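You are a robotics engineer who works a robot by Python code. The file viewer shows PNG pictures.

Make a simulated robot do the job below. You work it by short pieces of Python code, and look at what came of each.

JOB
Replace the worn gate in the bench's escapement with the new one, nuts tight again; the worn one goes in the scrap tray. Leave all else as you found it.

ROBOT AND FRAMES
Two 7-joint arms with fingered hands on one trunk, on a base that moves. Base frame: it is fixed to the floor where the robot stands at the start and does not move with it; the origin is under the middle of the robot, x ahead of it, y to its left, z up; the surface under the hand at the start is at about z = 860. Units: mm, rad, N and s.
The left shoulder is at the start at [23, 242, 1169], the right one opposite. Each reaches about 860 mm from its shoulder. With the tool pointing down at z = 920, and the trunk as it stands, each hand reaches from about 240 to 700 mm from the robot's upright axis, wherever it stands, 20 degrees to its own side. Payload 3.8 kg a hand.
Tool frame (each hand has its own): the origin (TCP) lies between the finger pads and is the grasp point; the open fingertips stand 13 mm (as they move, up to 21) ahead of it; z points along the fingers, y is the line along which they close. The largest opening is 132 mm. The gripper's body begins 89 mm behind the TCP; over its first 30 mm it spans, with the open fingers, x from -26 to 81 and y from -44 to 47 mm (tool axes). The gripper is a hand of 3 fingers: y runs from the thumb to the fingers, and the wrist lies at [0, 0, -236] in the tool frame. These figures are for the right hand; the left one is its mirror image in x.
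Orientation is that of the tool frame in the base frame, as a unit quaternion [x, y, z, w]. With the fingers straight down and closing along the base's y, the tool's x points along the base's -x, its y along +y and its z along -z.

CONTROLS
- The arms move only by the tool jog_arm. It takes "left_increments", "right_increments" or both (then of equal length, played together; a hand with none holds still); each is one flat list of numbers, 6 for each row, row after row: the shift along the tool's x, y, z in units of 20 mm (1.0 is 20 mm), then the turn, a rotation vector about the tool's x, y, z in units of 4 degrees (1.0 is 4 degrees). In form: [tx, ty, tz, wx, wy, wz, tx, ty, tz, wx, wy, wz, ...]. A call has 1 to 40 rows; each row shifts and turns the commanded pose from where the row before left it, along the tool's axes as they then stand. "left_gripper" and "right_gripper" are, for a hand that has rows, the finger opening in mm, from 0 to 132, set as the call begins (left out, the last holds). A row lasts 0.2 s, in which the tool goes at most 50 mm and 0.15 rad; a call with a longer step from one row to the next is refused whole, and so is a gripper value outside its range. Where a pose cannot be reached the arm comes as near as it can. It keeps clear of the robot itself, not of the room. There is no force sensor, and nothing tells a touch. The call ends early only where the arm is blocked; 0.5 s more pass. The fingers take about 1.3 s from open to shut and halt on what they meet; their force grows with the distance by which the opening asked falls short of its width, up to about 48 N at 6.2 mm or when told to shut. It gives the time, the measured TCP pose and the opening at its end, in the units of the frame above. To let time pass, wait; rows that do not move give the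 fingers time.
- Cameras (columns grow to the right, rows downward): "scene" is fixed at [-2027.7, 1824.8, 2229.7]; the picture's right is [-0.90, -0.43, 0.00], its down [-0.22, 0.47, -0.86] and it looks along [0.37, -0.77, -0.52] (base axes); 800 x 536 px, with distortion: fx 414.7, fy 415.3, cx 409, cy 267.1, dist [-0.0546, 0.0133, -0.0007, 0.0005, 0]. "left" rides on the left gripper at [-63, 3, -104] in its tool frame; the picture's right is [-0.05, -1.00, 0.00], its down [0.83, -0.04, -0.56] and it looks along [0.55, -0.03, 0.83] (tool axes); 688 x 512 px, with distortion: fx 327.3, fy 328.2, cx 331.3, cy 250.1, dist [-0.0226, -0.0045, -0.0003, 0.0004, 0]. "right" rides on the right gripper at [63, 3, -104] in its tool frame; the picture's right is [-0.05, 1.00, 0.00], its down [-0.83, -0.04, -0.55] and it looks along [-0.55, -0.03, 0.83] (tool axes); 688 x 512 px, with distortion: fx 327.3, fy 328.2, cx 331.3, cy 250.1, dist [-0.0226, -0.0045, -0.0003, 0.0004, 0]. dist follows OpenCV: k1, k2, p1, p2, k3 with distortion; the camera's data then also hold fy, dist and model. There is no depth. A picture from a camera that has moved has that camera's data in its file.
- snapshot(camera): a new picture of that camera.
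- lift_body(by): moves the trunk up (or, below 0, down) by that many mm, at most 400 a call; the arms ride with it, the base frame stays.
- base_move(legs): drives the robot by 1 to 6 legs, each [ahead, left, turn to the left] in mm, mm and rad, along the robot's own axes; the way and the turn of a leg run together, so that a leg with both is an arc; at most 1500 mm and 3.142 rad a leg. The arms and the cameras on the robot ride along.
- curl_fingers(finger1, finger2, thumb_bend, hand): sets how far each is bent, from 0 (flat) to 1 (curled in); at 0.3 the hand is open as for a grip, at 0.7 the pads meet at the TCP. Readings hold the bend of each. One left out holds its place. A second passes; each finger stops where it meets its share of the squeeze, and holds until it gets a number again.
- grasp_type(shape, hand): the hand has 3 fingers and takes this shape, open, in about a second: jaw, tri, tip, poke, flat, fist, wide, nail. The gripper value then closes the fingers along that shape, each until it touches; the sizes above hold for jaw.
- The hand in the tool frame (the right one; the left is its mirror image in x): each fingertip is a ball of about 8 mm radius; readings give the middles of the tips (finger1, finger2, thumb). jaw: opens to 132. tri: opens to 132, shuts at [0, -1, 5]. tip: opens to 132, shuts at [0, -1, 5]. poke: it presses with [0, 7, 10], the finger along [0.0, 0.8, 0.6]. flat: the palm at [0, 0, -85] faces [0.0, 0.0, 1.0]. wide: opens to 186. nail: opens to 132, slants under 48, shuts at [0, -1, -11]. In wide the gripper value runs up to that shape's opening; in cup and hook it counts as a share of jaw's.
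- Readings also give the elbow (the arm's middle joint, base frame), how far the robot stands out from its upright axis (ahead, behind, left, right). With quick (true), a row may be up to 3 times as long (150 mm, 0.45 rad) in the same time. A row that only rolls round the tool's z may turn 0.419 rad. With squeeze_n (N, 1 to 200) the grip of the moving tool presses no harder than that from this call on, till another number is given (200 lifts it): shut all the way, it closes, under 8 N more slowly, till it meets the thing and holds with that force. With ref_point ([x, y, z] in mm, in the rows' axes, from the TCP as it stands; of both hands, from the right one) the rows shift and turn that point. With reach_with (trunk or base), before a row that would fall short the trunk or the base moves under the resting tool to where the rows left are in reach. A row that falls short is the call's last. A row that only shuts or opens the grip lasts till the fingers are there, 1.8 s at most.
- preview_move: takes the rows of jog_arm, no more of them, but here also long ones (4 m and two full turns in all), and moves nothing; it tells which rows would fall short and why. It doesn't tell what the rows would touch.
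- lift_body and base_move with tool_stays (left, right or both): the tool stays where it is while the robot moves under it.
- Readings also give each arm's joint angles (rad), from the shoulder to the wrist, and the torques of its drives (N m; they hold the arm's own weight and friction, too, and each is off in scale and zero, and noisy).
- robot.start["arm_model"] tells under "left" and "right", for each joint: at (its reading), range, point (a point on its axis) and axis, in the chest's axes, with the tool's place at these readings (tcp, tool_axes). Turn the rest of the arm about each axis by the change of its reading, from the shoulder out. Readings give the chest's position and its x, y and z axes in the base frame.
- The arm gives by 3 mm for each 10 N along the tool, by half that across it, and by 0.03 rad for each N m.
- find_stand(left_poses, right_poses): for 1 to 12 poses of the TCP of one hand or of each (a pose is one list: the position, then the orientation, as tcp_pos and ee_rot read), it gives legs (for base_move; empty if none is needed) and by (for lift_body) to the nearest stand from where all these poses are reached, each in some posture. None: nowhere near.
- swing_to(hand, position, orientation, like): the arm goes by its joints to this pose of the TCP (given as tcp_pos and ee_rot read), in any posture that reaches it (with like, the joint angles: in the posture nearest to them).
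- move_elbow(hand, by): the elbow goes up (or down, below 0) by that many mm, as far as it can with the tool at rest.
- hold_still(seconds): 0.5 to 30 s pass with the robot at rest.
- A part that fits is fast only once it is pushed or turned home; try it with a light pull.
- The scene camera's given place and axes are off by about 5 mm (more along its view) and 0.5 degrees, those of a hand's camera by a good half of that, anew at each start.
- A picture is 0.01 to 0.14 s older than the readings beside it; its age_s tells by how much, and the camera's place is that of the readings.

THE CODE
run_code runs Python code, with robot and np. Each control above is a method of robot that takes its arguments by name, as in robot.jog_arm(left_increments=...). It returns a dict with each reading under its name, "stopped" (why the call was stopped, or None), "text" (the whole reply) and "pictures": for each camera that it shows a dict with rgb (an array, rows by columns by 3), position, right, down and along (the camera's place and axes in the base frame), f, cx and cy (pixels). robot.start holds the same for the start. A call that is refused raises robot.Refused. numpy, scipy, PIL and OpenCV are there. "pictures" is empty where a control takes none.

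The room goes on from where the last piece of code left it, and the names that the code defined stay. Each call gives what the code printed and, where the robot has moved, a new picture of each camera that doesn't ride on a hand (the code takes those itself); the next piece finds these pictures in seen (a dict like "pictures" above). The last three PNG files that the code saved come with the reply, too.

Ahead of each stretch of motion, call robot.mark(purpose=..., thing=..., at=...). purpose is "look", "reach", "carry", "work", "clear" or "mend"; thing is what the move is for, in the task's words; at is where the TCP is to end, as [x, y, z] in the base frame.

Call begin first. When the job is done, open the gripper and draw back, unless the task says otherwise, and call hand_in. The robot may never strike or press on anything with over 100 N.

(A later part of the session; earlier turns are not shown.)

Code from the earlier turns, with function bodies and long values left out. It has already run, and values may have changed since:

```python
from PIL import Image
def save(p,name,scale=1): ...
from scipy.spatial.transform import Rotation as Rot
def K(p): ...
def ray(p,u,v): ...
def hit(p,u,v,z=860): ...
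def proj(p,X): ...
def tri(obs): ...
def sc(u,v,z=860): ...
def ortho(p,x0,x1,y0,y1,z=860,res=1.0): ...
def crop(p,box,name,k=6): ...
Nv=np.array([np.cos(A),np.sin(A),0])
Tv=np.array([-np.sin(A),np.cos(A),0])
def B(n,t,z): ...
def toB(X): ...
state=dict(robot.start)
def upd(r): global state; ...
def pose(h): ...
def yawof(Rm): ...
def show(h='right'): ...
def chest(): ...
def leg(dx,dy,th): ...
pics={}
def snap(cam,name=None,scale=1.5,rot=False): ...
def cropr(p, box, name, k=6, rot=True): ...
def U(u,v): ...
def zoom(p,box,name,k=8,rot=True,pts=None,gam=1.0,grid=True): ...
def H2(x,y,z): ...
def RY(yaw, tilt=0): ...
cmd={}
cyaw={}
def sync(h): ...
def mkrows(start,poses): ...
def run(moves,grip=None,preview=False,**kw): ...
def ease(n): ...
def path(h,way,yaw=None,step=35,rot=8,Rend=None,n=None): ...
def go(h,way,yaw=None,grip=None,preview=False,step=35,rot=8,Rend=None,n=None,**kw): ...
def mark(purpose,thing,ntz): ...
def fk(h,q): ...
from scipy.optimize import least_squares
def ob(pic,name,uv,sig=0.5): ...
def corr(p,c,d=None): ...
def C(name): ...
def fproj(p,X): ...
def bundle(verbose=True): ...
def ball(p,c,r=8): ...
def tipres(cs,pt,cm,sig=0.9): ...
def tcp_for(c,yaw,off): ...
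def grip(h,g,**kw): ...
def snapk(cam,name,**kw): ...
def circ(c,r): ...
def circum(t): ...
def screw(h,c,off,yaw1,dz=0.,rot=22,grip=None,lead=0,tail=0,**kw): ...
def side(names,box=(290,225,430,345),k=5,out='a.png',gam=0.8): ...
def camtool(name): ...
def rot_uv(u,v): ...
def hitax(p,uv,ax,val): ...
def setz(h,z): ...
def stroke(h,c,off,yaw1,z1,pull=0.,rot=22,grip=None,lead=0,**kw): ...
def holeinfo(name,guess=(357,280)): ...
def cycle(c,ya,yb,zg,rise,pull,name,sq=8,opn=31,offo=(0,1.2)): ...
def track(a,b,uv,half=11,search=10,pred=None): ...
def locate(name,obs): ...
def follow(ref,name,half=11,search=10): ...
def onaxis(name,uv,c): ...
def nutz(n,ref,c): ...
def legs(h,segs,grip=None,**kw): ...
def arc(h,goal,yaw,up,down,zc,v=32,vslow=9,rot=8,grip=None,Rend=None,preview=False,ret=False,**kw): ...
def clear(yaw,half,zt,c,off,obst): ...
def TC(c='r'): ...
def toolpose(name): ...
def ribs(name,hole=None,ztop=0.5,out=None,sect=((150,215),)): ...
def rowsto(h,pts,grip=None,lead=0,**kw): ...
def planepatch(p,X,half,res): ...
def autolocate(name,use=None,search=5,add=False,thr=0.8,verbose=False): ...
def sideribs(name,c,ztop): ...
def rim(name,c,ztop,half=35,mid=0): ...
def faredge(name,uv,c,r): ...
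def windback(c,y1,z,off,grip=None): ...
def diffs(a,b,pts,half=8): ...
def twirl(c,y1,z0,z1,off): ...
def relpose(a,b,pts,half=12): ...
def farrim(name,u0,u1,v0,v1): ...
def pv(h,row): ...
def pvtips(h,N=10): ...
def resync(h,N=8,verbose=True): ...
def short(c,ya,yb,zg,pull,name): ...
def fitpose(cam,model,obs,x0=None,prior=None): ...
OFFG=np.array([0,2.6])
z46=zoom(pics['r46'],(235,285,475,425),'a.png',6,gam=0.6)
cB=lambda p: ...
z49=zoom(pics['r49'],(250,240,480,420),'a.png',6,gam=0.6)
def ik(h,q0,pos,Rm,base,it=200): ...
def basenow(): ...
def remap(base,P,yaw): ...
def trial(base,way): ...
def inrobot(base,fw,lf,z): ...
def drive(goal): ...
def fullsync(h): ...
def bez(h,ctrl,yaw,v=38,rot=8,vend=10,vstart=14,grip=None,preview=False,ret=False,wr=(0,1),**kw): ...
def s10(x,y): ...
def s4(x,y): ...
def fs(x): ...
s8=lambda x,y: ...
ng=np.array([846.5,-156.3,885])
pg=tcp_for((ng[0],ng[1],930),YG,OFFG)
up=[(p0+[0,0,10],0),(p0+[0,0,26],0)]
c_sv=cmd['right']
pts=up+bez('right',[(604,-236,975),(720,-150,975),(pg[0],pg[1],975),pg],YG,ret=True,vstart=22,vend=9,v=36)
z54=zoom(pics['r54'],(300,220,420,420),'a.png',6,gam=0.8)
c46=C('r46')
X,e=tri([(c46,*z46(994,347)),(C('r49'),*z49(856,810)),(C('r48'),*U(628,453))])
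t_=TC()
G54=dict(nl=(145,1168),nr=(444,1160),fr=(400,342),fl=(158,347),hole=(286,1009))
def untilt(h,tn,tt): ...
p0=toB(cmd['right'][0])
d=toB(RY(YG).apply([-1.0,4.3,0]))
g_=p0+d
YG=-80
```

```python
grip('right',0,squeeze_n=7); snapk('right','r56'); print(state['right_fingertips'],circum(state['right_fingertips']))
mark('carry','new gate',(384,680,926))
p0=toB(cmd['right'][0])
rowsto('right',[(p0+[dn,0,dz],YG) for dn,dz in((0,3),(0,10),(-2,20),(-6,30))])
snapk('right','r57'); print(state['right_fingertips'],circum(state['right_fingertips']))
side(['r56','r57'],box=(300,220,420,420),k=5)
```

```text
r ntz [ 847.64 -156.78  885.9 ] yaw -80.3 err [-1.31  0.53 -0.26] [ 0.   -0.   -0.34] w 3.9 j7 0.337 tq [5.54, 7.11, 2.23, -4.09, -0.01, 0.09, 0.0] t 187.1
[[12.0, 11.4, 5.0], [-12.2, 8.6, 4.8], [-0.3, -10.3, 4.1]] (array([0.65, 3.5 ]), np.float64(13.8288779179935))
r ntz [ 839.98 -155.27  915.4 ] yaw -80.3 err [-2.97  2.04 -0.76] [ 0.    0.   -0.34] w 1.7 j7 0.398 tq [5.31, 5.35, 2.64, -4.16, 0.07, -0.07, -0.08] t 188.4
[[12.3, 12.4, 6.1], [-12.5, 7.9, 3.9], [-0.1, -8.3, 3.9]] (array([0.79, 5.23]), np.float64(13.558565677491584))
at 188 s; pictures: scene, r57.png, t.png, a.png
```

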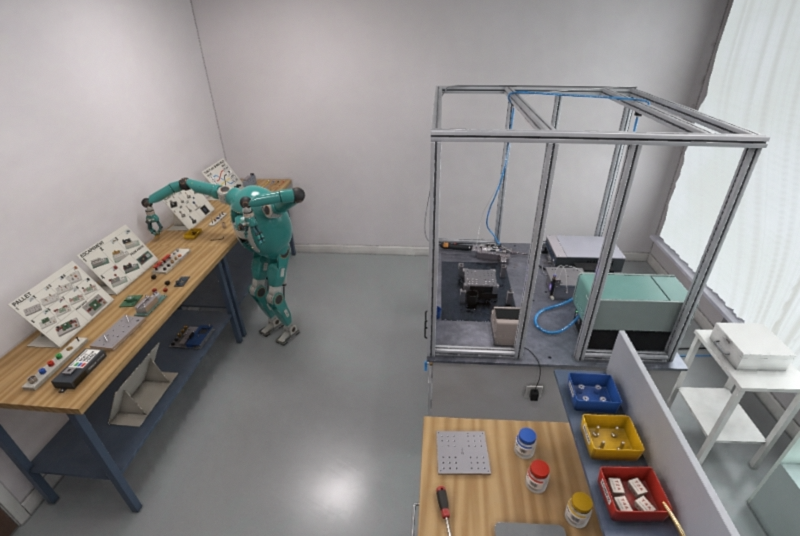

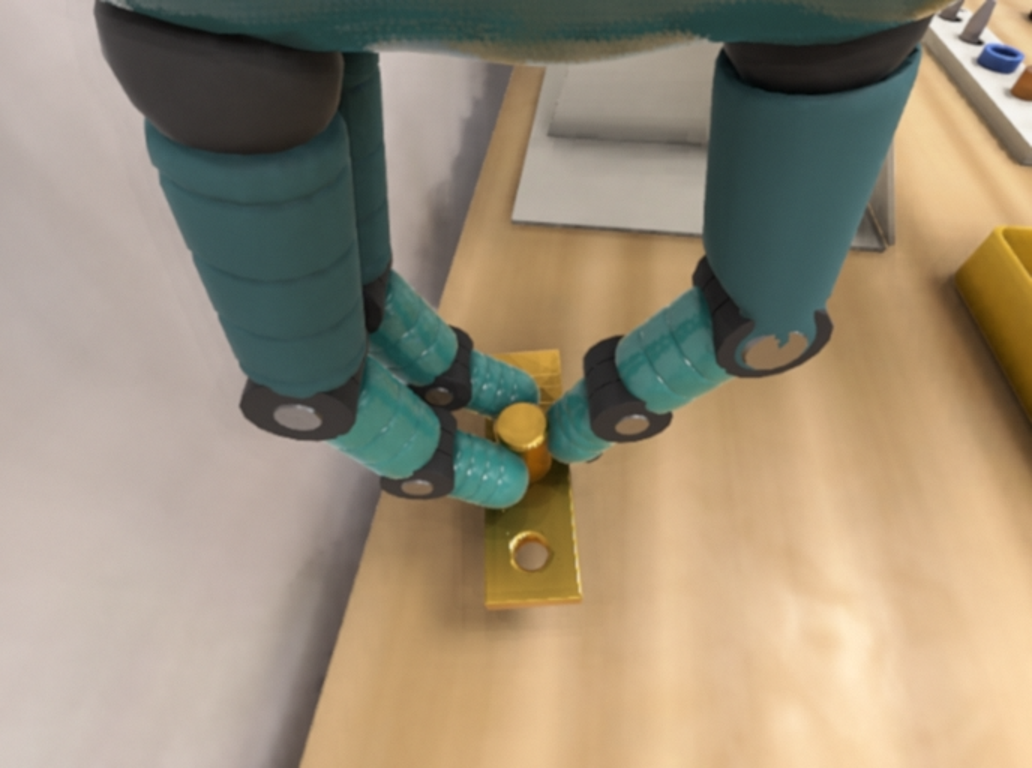

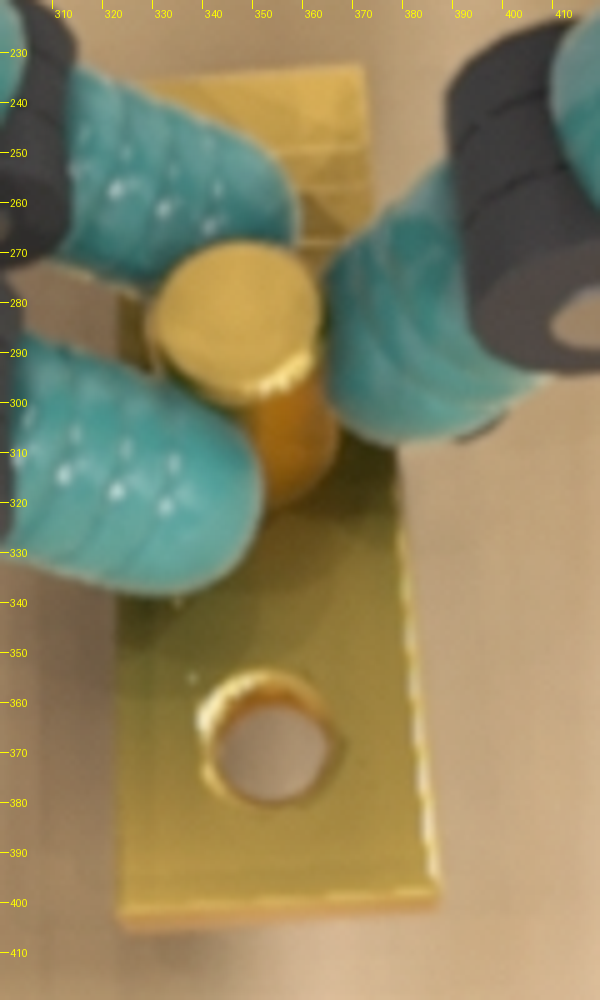

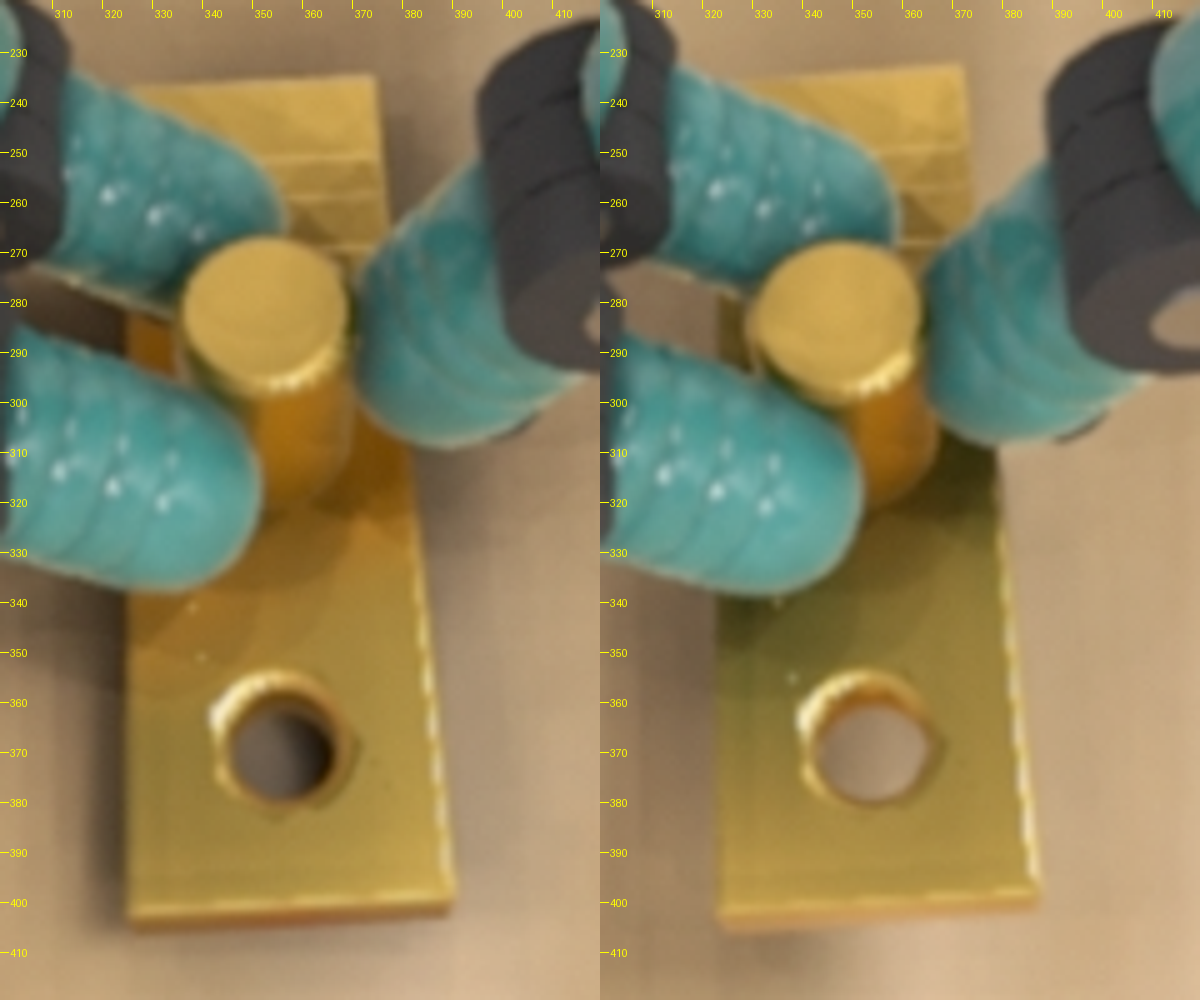

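```python
resync('right'); bb=basenow(); print(bb)
car=inrobot(bb,408,-28,1005); ycar=bb[2]+90
ctrl=[(800,-140,985),(600,30,1010),car]
bez('right',ctrl,ycar,rot=11,v=38,preview=True)
bez('right',ctrl,ycar,rot=11,v=38,quick=True)
snapk('right','r58'); print(state['right_fingertips'],circum(state['right_fingertips'])); show()
side(['r57','r58'],box=(300,220,420,420),k=5)
```

```text
resync right [-0.66  0.24  0.18]
[  48.7  -167.18   62.06]
rows 24
every row is in reach
right fingertips at the last pose, as now bent (base frame): [[194.0, 248.0, 997.0], [171.0, 255.0, 999.0], [185.0, 270.0, 999.0]]
rows 24
r ntz [ 262.56  182.41 1004.  ] yaw 151.9 err [-2.03  2.25 -1.  ] [ 0.05  0.1  -0.15] w 1.2 j7 -1.724 tq [10.69, 4.93, 4.28, -1.74, 0.01, -0.01, 0.07] t 193.8
[[12.2, 12.0, 5.1], [-11.3, 8.7, 5.0], [-0.4, -8.9, 3.7]] (array([1.3 , 4.33]), np.float64(13.333929664928405))
right ntz [ 262.56  182.41 1004.  ] yaw 151.91 zaxis [-0.002, 0.001, -1.0] w 1.2 q [1.99, 0.766, -1.534, 1.817, 1.862, -1.363, -1.724] tq [10.69, 4.93, 4.28, -1.74, 0.01, -0.01, 0.07] t 193.8
at 194 s; pictures: scene, r58.png, t.png, a.png
```

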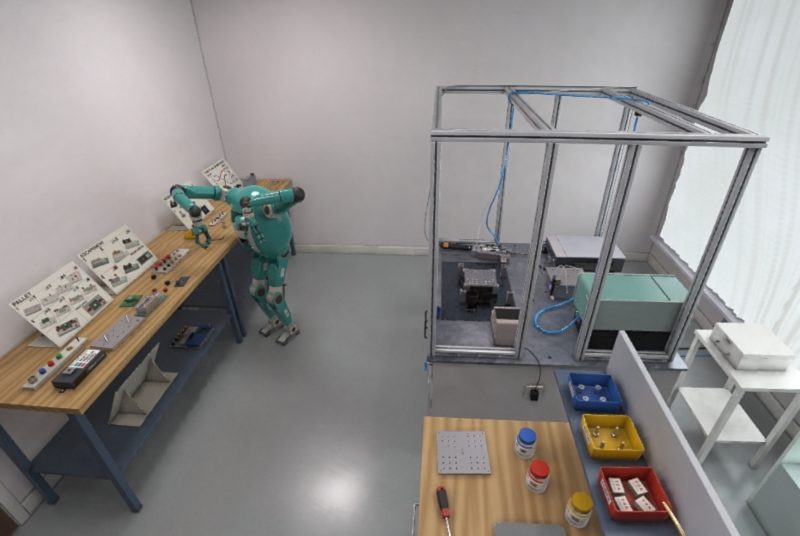

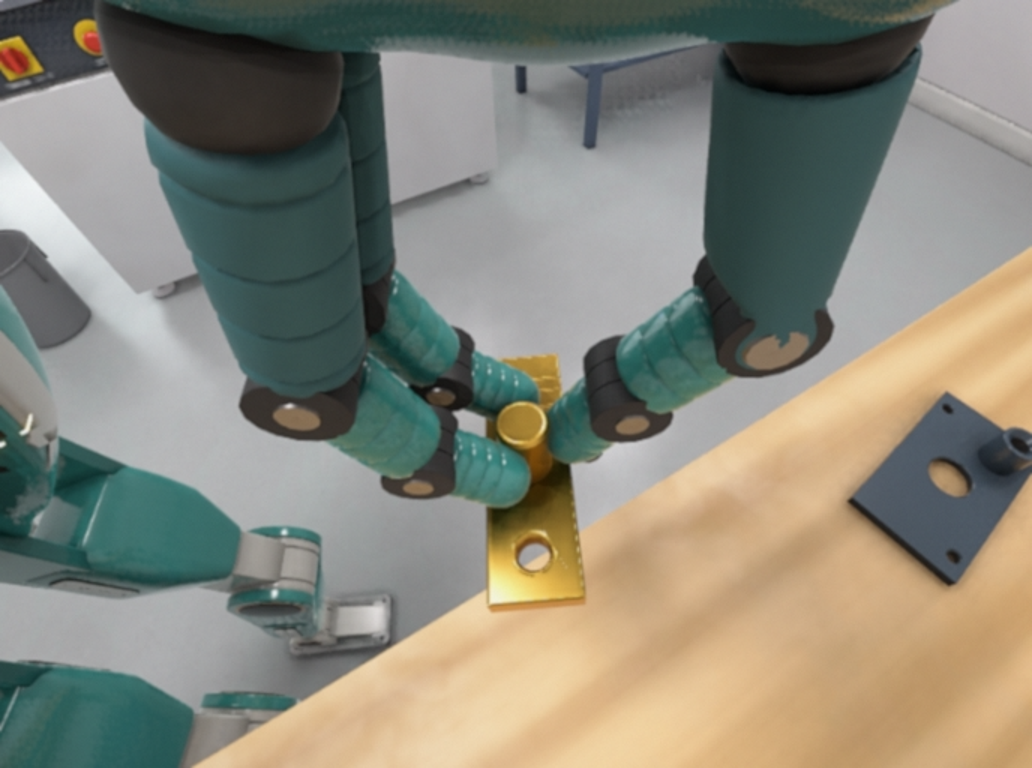

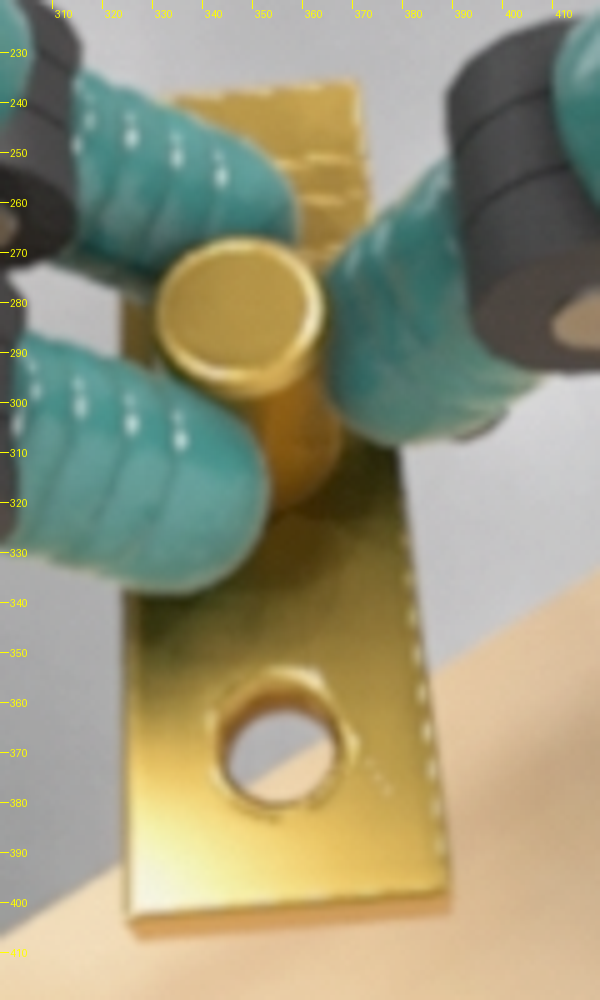

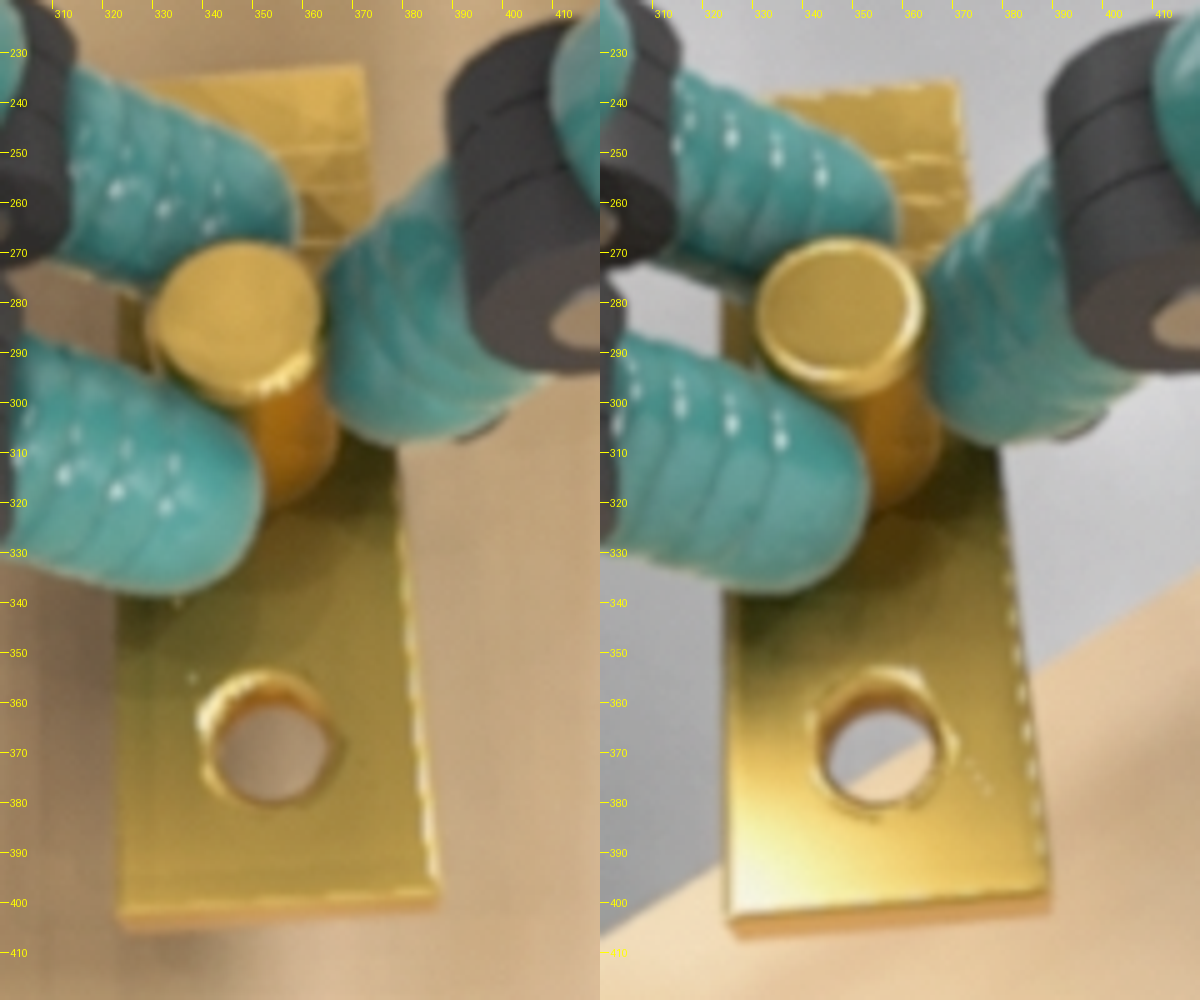

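```python
drive((-32,684,1.0))
fullsync('right'); snapk('right','r59'); print(state['right_fingertips']); show()
FIX=['blue','blue2','scrBR','scrFL','scrFR','scrBL','gH1','gH2','gW','palH1']
autolocate('r59',use=FIX,thr=.7)
```

```text
[394.9571526579295, 805.5577884026907, -1.0657530702819968]
 base [ -7.25 681.81  -0.21] [-244.8, 633.0, 0.36] t 201.4
tilt [0.09 0.06 0.  ]
resync right [ 0.05 -0.22  0.53]
[[11.3, 11.0, 4.7], [-11.3, 8.7, 5.0], [0.3, -9.1, 4.7]]
right ntz [ 401.69  655.5  1003.4 ] yaw 89.61 zaxis [-0.001, 0.002, -1.0] w 0.8 q [1.99, 0.768, -1.534, 1.817, 1.862, -1.363, -1.723] tq [10.31, 4.95, 4.25, -1.97, -0.01, -0.01, 0.0] t 201.4
r59 located by ['blue', 'blue2', 'gH1', 'gH2', 'gW', 'palH1'] res 1.3 TCP [ 401.51  656.03 1003.98] yaw 89.59
at 201 s; pictures: scene, r59.png
```

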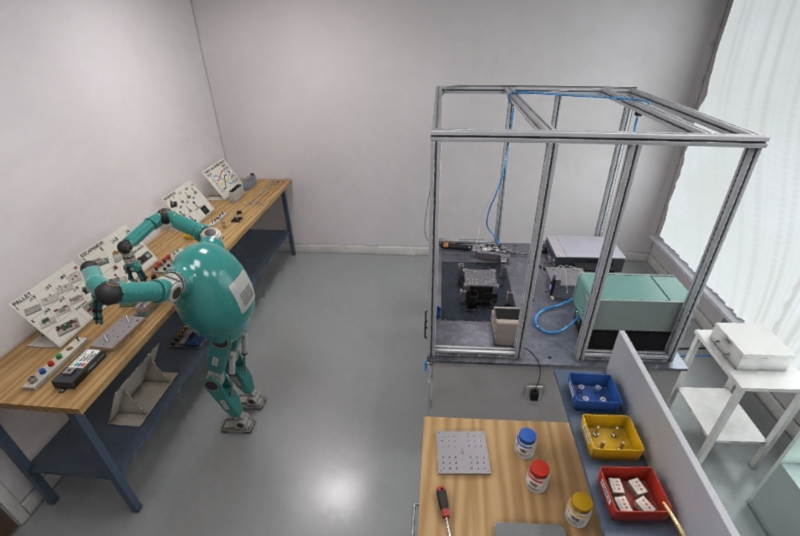

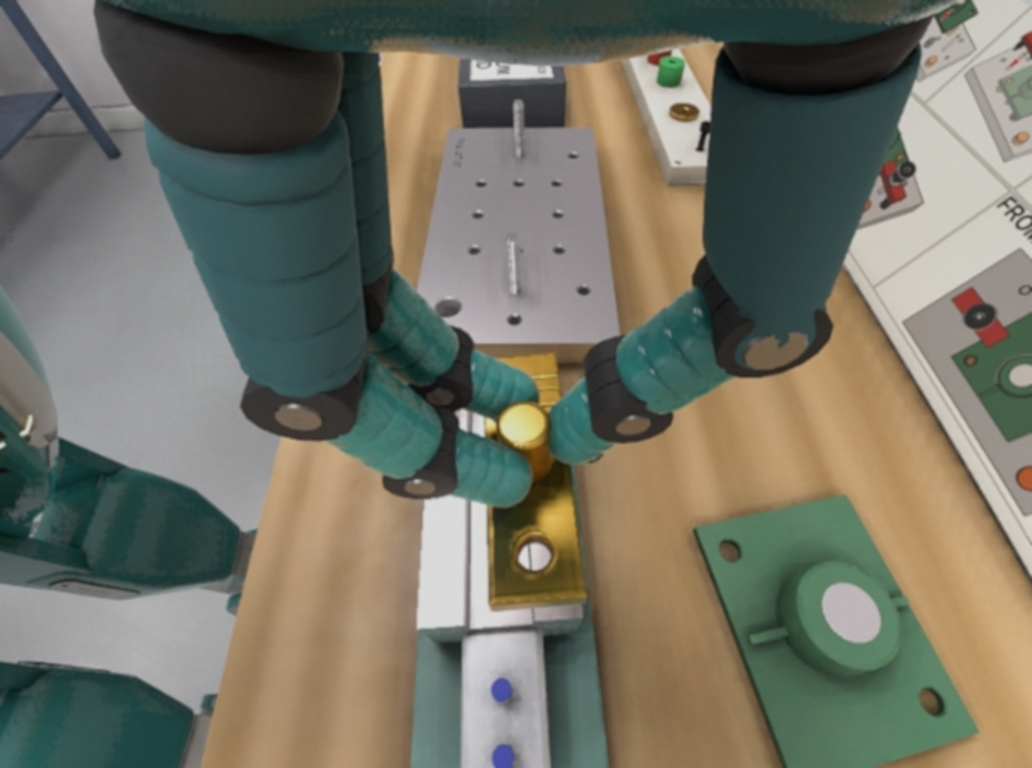

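```python
BG=(310,225,400,415)
ga=zoom(pics['r55'],BG,'/tmp/1.png',7,gam=0.8); gb_=zoom(pics['r59'],BG,'/tmp/2.png',7,gam=0.7)
Image.fromarray(np.hstack([np.array(Image.open('/tmp/1.png')),np.array(Image.open('/tmp/2.png'))])).save('a.png')
```

```text
at 201 s; pictures: 1.png, 2.png, a.png
```

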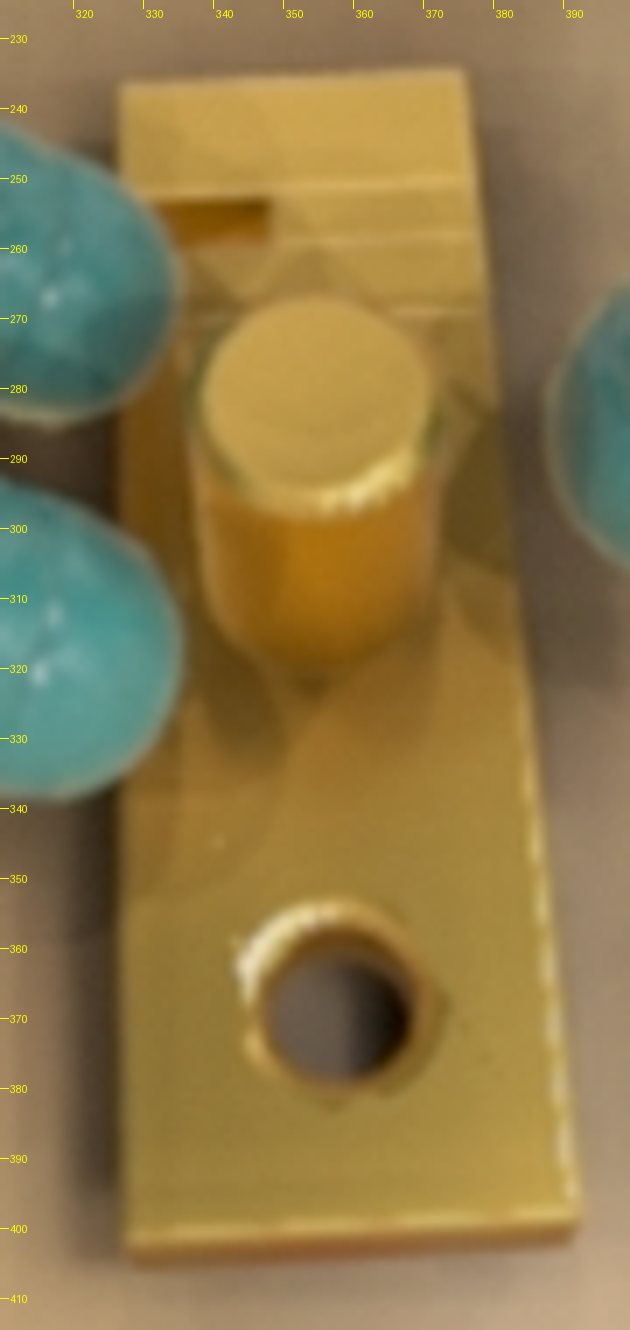

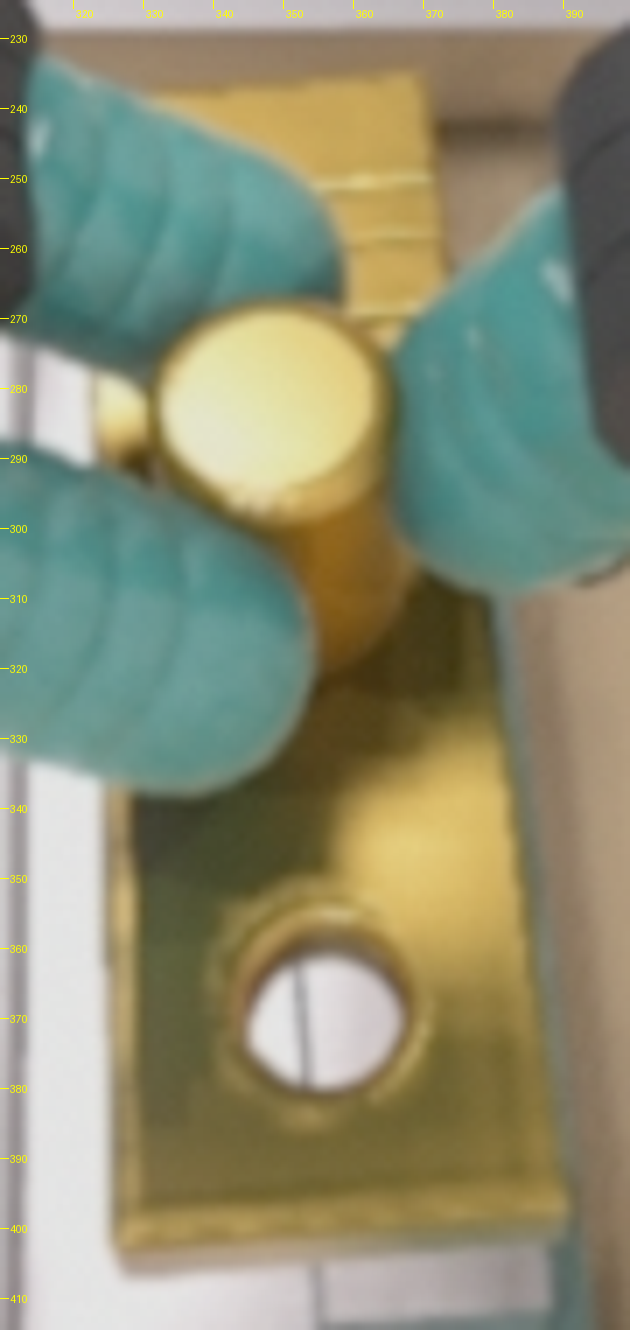

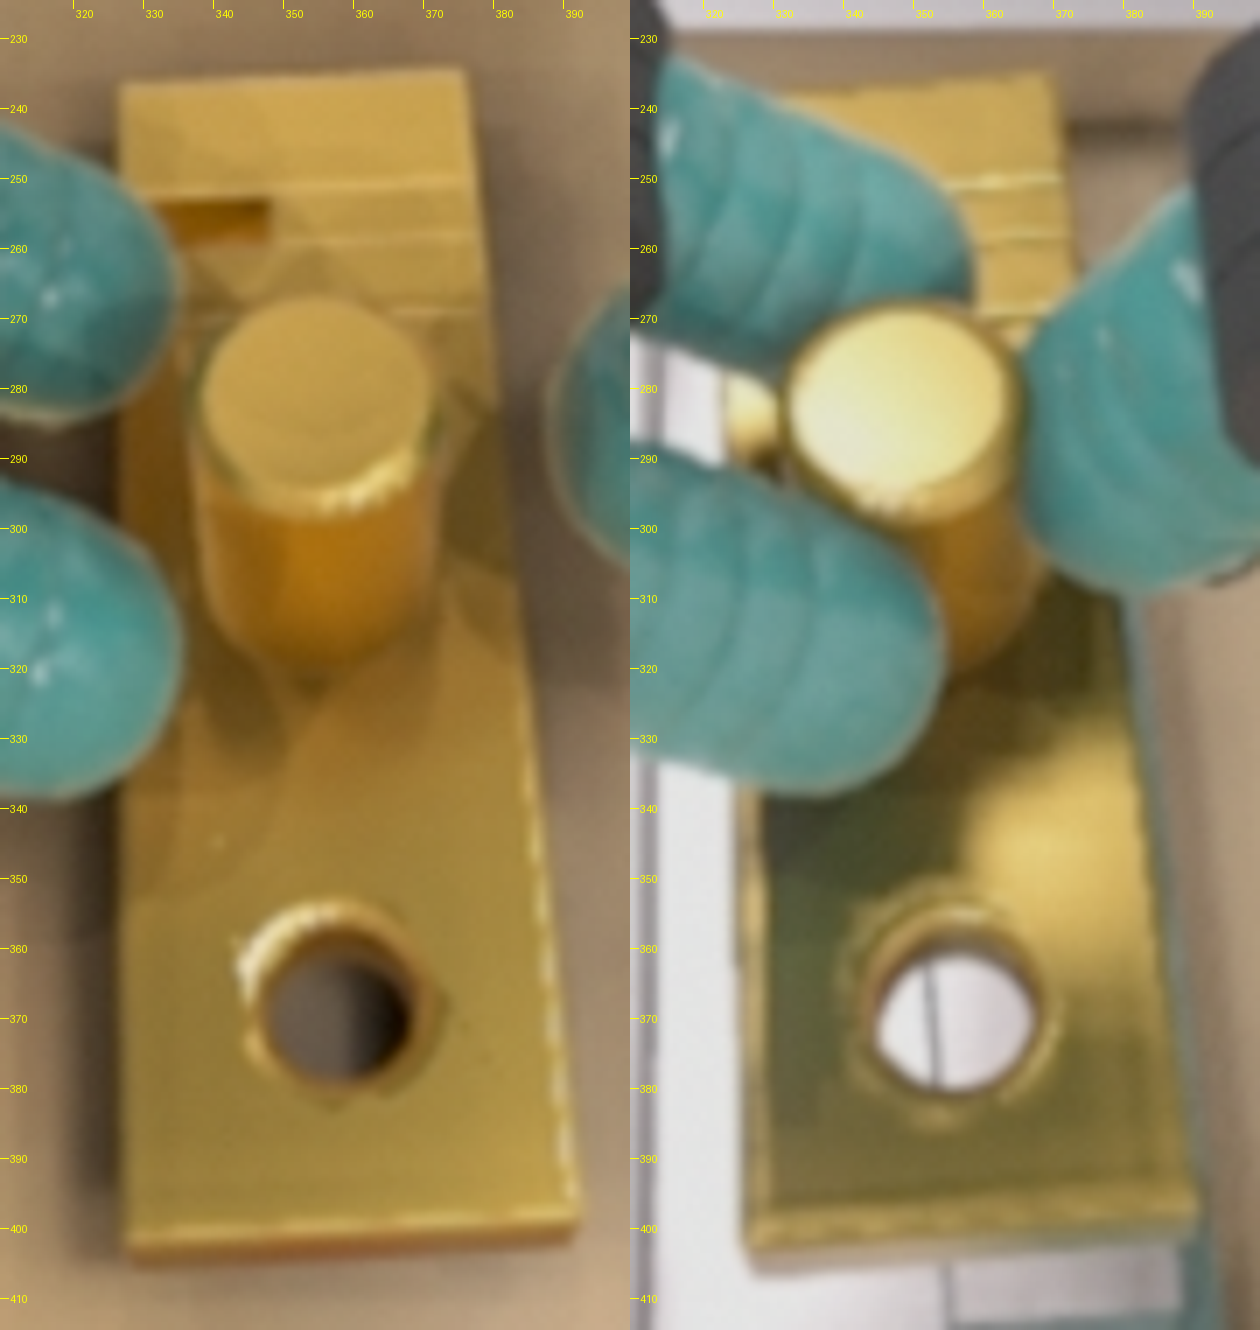

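```python
t_=TC()
ref=dict(hole=(339,1000),nl=(124,1246),nr=(581,1220),fr=(465,68),fl=(119,84))
P={n:hitax(t_,ga(*q),2,20.0) for n,q in ref.items()}; P['post']=hitax(t_,ga(316,393),2,-1.5); print(P)
ctr=(P['nl']+P['nr']+P['fr']+P['fl'])/4; ax=P['nl']+P['nr']-P['fr']-P['fl']; ang=np.arctan2(ax[1],ax[0]); print(ctr,np.degrees(ang),np.linalg.norm(ax)/2,np.linalg.norm(P['nl']-P['nr']))
# gate frame: origin top centre, x to the hole, z down
GM={n:Rot.from_euler('z',-ang).apply(v-ctr) for n,v in P.items()}; print(GM)
def gatefit(zf,obs,lines=()):
    def T(x,Q): return Rot.from_rotvec(np.radians(x[3:])).apply(Q)+x[:3]
    def f(x):
        r=[(fproj(t_,T(x,GM[n]))[0]-zf(*q))/.35 for n,q in obs.items()]
        for (a,b),q in lines:
            u=fproj(t_,T(x,np.array([GM[a],GM[b]]))); d=(u[1]-u[0])/np.linalg.norm(u[1]-u[0]); w=np.array(zf(*q))-u[0]; r.append([(w[0]*d[1]-w[1]*d[0])/.35])
        return np.concatenate(r)
    sol=least_squares(f,np.r_[ctr,0,0,0]); print('gate in tool',sol.x,'+-',np.sqrt(np.diag(np.linalg.inv(sol.jac.T@sol.jac))),'res',(np.abs(sol.fun).max()*.35).round(2)); return sol.x
xg=gatefit(gb_,dict(nl=(113,1248),nr=(569,1215),fr=(424,71),hole=(328,1003),post=(268,399)),[(('nl','fl'),(93,400)),(('fl','fr'),(150,94))])
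# channel from the earlier pictures
c49=C('r49')
print('front edge',[toB(hit(c46,*z46(*q),906.3))[:2] for q in((130,533),(700,503),(1345,472))],[toB(hit(c49,*z49(*q),906.3))[:2] for q in((200,956),(1115,903))])
print('back edge',[toB(hit(c46,*z46(*q),906.3))[:2] for q in((580,228),(1280,205))],[toB(hit(c49,*z49(*q),906.3))[:2] for q in((200,730),(1080,690))])
print('housing front',[toB(hit(c46,*z46(*q),906.3))[:2] for q in((53,768),(1397,690))])
```

```text
{'hole': array([26.78,  2.91, 20.  ]), 'nl': array([38.85, 14.76, 20.  ]), 'nr': array([38.82, -9.1 , 20.  ]), 'fr': array([-37.51,  -9.49,  20.  ]), 'fl': array([-37.41,  14.89,  20.  ]), 'post': array([ 0.84,  2.76, -1.5 ])}
[ 0.69  2.77 20.  ] 0.09879584334636551 76.30029601265394 23.8619948535954
{'hole': array([26.09,  0.1 ,  0.  ]), 'nl': array([38.19, 11.93,  0.  ]), 'nr': array([ 38.11, -11.93,   0.  ]), 'fr': array([-38.22, -12.19,   0.  ]), 'fl': array([-38.08,  12.19,   0.  ]), 'post': array([  0.15,  -0.01, -21.5 ])}
gate in tool [ 0.51  4.36 20.91  2.36  0.33 -1.45] +- [0.13 0.07 0.29 0.37 0.26 0.12] res 0.78
front edge [array([370.42, 732.69]), array([370.85, 682.38]), array([370.82, 624.54])] [array([370.34, 734.03]), array([371.21, 624.91])]
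back edge [array([397.32, 692.89]), array([396.52, 625.34])] [array([397.19, 736.01]), array([397.04, 624.8 ])]
housing front [array([351.44, 736.87]), array([352.39, 624.03])]
at 201 s; pictures: none, as the robot has not moved
```

```python
def gate_target(xg,c,ztop):
    Rw=RY(90.35); Rt=Rw*Rot.from_rotvec(np.radians(xg[3:])).inv(); return toB(B(c[0],c[1],ztop)-Rt.apply(xg[:3])),Rt
gc=np.array([383.85,680.6])
pt_,Rt=gate_target(xg,gc,916.3); print(pt_,yawof(Rt))
mark('carry','new gate',gate_target(xg,gc,905.3)[0])
arc('right',pt_,yawof(Rt),up=0.01,down=18,zc=960,vslow=8,v=22,Rend=Rt)
snapk('right','r60'); autolocate('r60',use=FIX,thr=.7); print(toB(cmd['right'][0]))
z60=zoom(pics['r60'],(270,215,450,455),'a.png',5,gam=0.8)
```

```text
[389.07 680.9  937.01] 88.89123766152011
rows 7
r ntz [390.34 682.26 937.9 ] yaw 89.1 err [1.26 1.36 0.89] [0.38 0.07 0.23] w 0.8 j7 -1.663 tq [10.44, 4.85, 4.15, -1.59, -0.03, 0.01, -0.07] t 203.3
r60 only ['gH1', 'palH1']
r60 located by ['gH1', 'palH1'] res 0.3 TCP [388.69 682.   938.31] yaw 89.00
[389.07 680.9  937.01]
at 203 s; pictures: scene, r60.png, a.png
```

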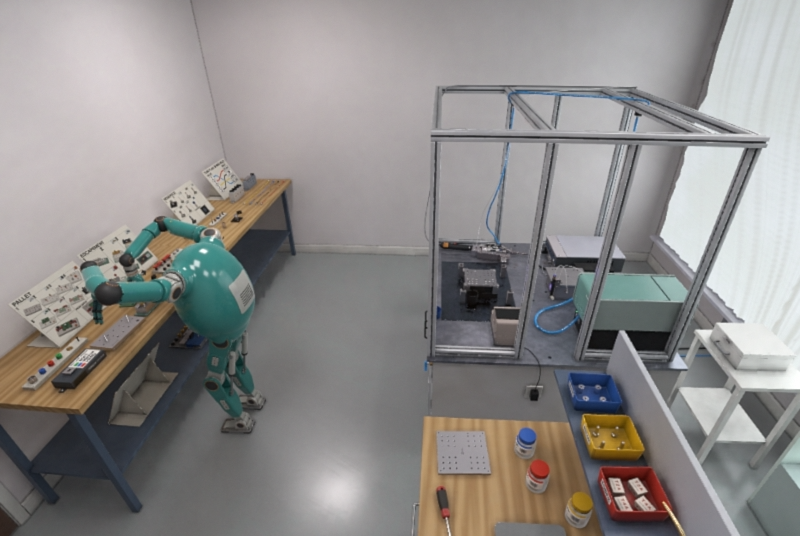

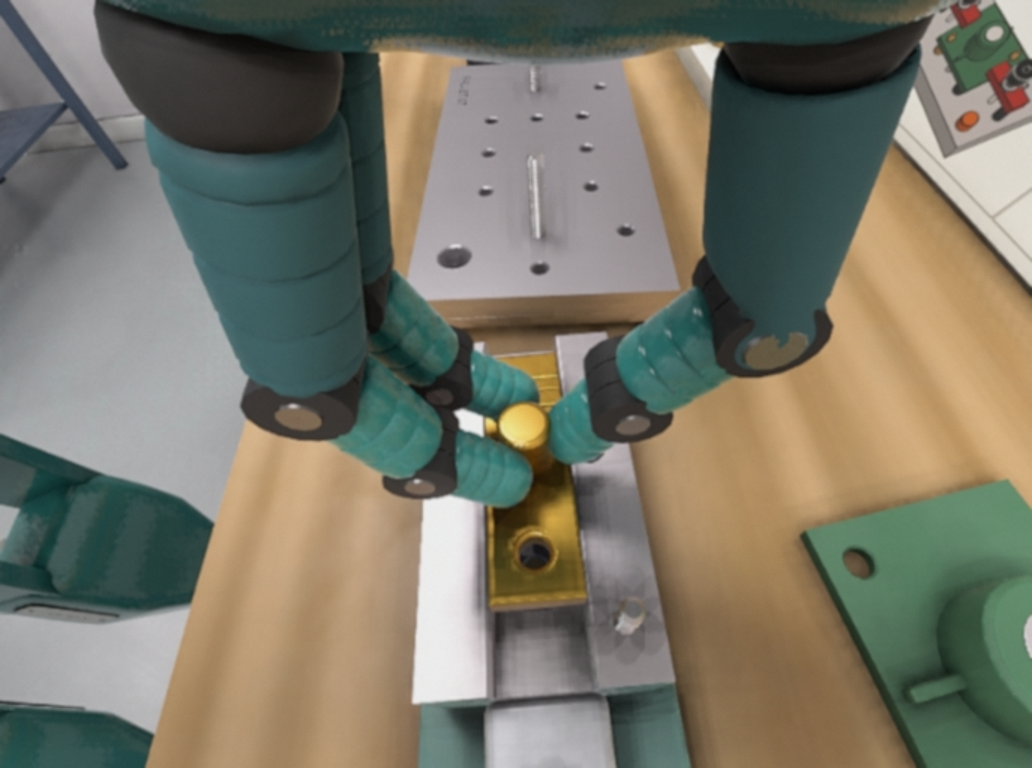

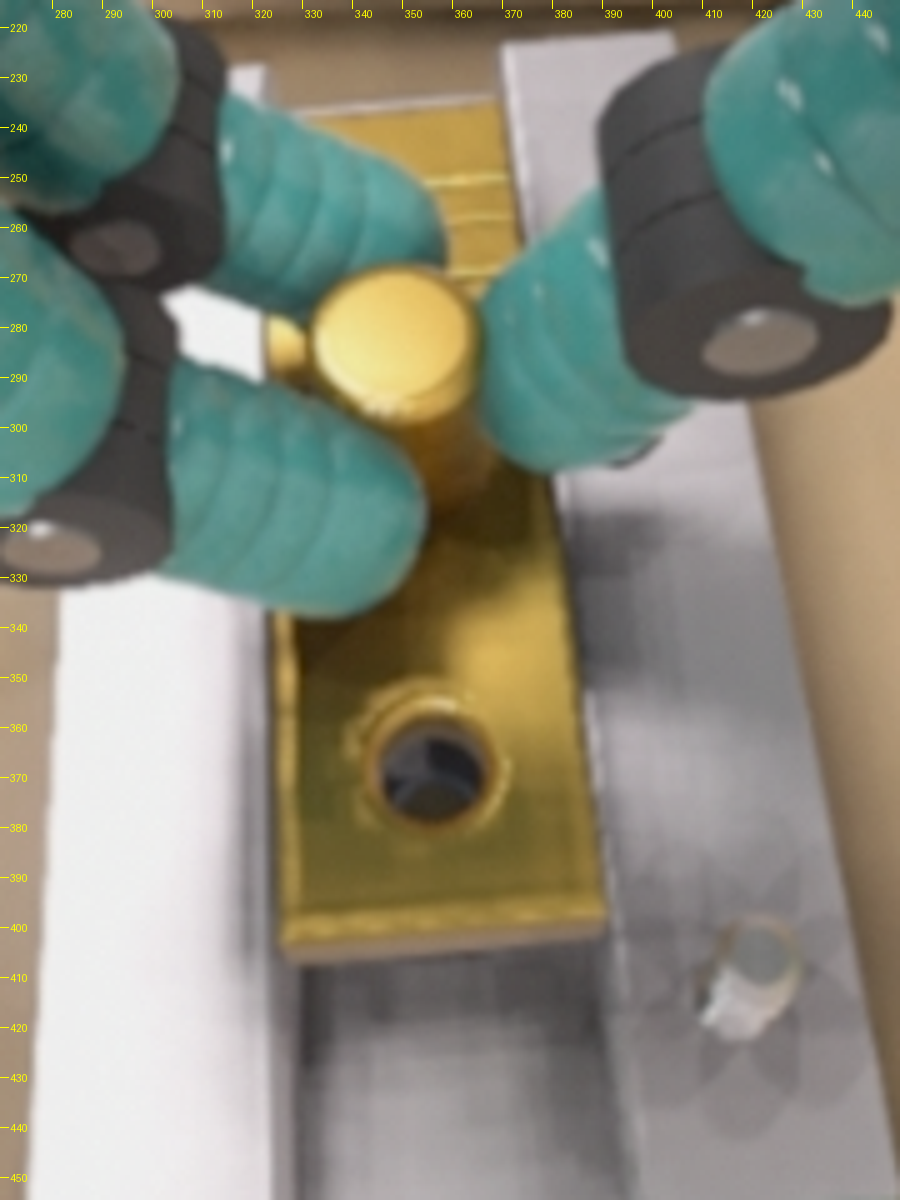

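```python
zq=zoom(pics['r60'],(265,380,465,490),'a.png',7,gam=0.7); zr=zoom(pics['r60'],(330,345,385,395),'b.png',14,gam=0.4)
c60=C('r60'); tp_,tR_=toolpose('r60'); gcw=toB(tp_+tR_.apply(xg[:3])); Rg=tR_*Rot.from_rotvec(np.radians(xg[3:])); print('gate centre',gcw,'axis',toB(Rg.apply([1,0,0])),'down',toB(Rg.apply([0,0,1])),'hole',toB(B(*gcw)+Rg.apply(GM['hole'])))
for n,q in dict(chF_far=(265,68),chB_far=(502,45),houBL=(672,32),chF_near=(270,1190),chB_near=(640,1190),chB_mid=(608,860)).items(): print(n,toB(hit(c60,*z60(*q),906.3)))
print('stud',toB(hit(c60,*z60(760,952),925.5)),toB(hit(c60,*z60(760,952),924.5)),'pin',toB(hit(c60,*z60(440,815),905.4)))
```

```text
gate centre [383.45 681.86 917.6 ] axis [ 0.01 -1.   -0.01] down [-0.    0.01 -1.  ] hole [383.55 655.76 917.39]
chF_far [370.1  736.78 906.3 ]
chB_far [396.49 737.26 906.3 ]
houBL [415.41 737.12 906.3 ]
chF_near [369.28 628.77 906.3 ]
chB_near [396.51 626.82 906.3 ]
chB_mid [397.1  650.23 906.3 ]
stud [405.18 638.99 925.5 ] [405.33 639.16 924.5 ] pin [383.73 655.13 905.4 ]
at 203 s; pictures: a.png, b.png
```

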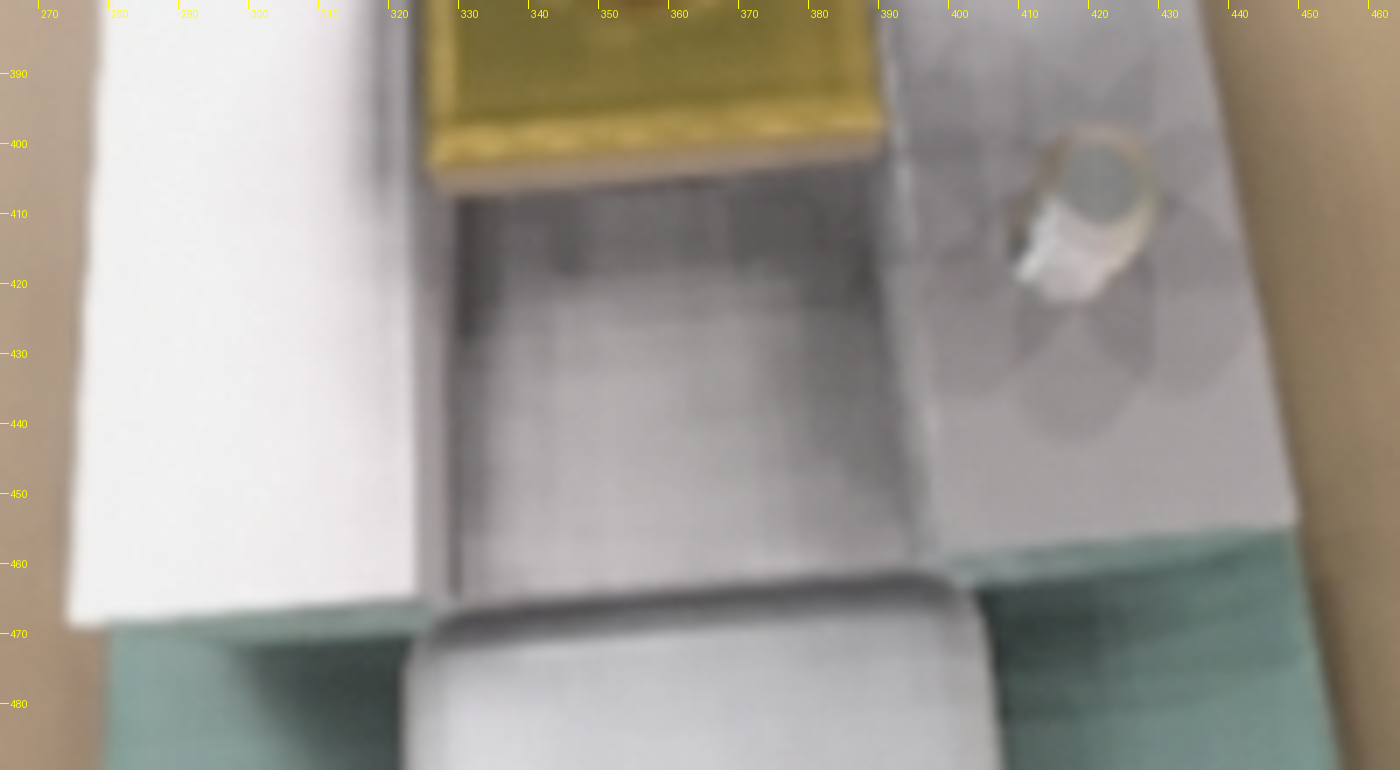

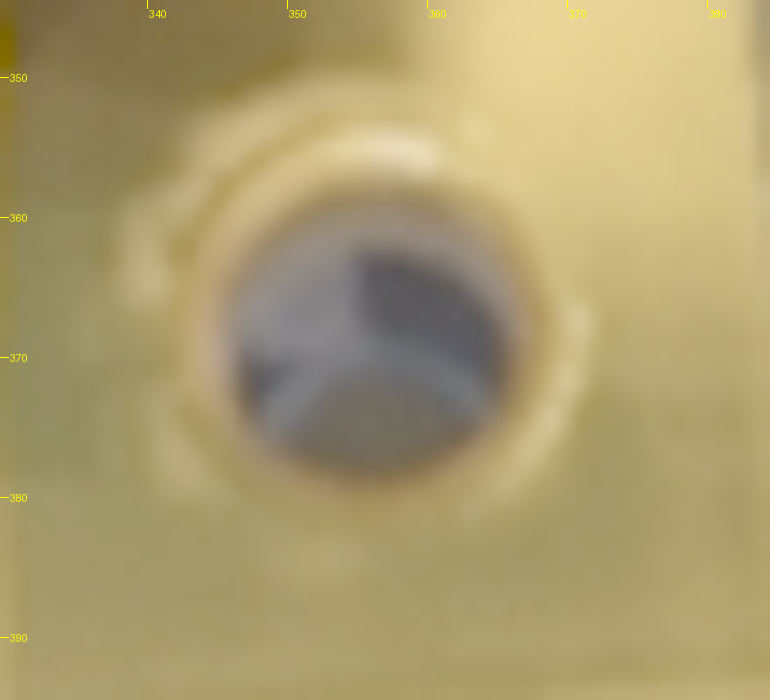

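```python
H=lambda zf,q,z=906.3: toB(hit(c60,*zf(*q),z))[:2]
hFR,hBR=H(zq,(67,626)),H(zq,(1298,524)); hFm,hBm=H(z60,(59,600)),H(z60,(748,410)); hBL=H(z60,(672,32))
print(hFR,hBR,hFm,hBm,hBL,H(zq,(415,597)),H(zq,(945,555)),H(zq,(459,590),899.3),H(zr,(378,455),905.4))
print('edges deg',np.degrees(np.arctan2(hFR[0]-hFm[0],hFm[1]-hFR[1])),np.degrees(np.arctan2(hBR[0]-hBL[0],hBL[1]-hBR[1])),'end',np.degrees(np.arctan2(hBR[1]-hFR[1],hBR[0]-hFR[0])))
ax_=toB(Rg.apply([1,0,0])); print('gate deg',np.degrees(np.arctan2(ax_[0],-ax_[1])))
```

```text
[351.14 624.72] [415.41 624.77] [350.83 676.45] [415.46 689.76] [415.41 737.12] [369.33 624.84] [396.96 624.77] [370.85 625.34] [383.33 655.37]
edges deg 0.3352174885852166 -0.0028112585932978775 end 0.04424800693074678
gate deg 0.4576143459152244
at 203 s; pictures: none, as the robot has not moved
```

```python
pc,Rc=cmd['right']; Rc2=Rot.from_euler('z',-0.25,degrees=True)*Rc; dd=B(-0.15,-1.0,0)
ps=[(pc+dd*min(1,(i+1)/2)+[0,0,-dz],Rc2) for i,dz in enumerate((1.5,3.5,5.5,7.5,9.5,11.2,12.7))]
run({'right':ps}); cyaw['right']=yawof(Rc2)
snapk('right','r61'); autolocate('r61',use=FIX,thr=.7); print(state['right_fingertips'])
z61=zoom(pics['r61'],(270,205,460,470),'a.png',5,gam=0.8)
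```

```text
r ntz [389.89 680.51 925.  ] yaw 88.6 err [0.96 0.61 0.69] [ 0.43 -0.03 -0.03] w 1.1 j7 -1.648 tq [10.14, 5.51, 3.53, -0.53, 0.02, -0.16, 0.01] t 205.0
r61 only ['gH1', 'palH1']
r61 located by ['gH1', 'palH1'] res 0.3 TCP [388.09 680.75 925.97] yaw 88.46
[[11.3, 11.0, 4.7], [-11.3, 8.7, 5.0], [0.3, -9.1, 4.7]]
at 205 s; pictures: scene, r61.png, a.png
```

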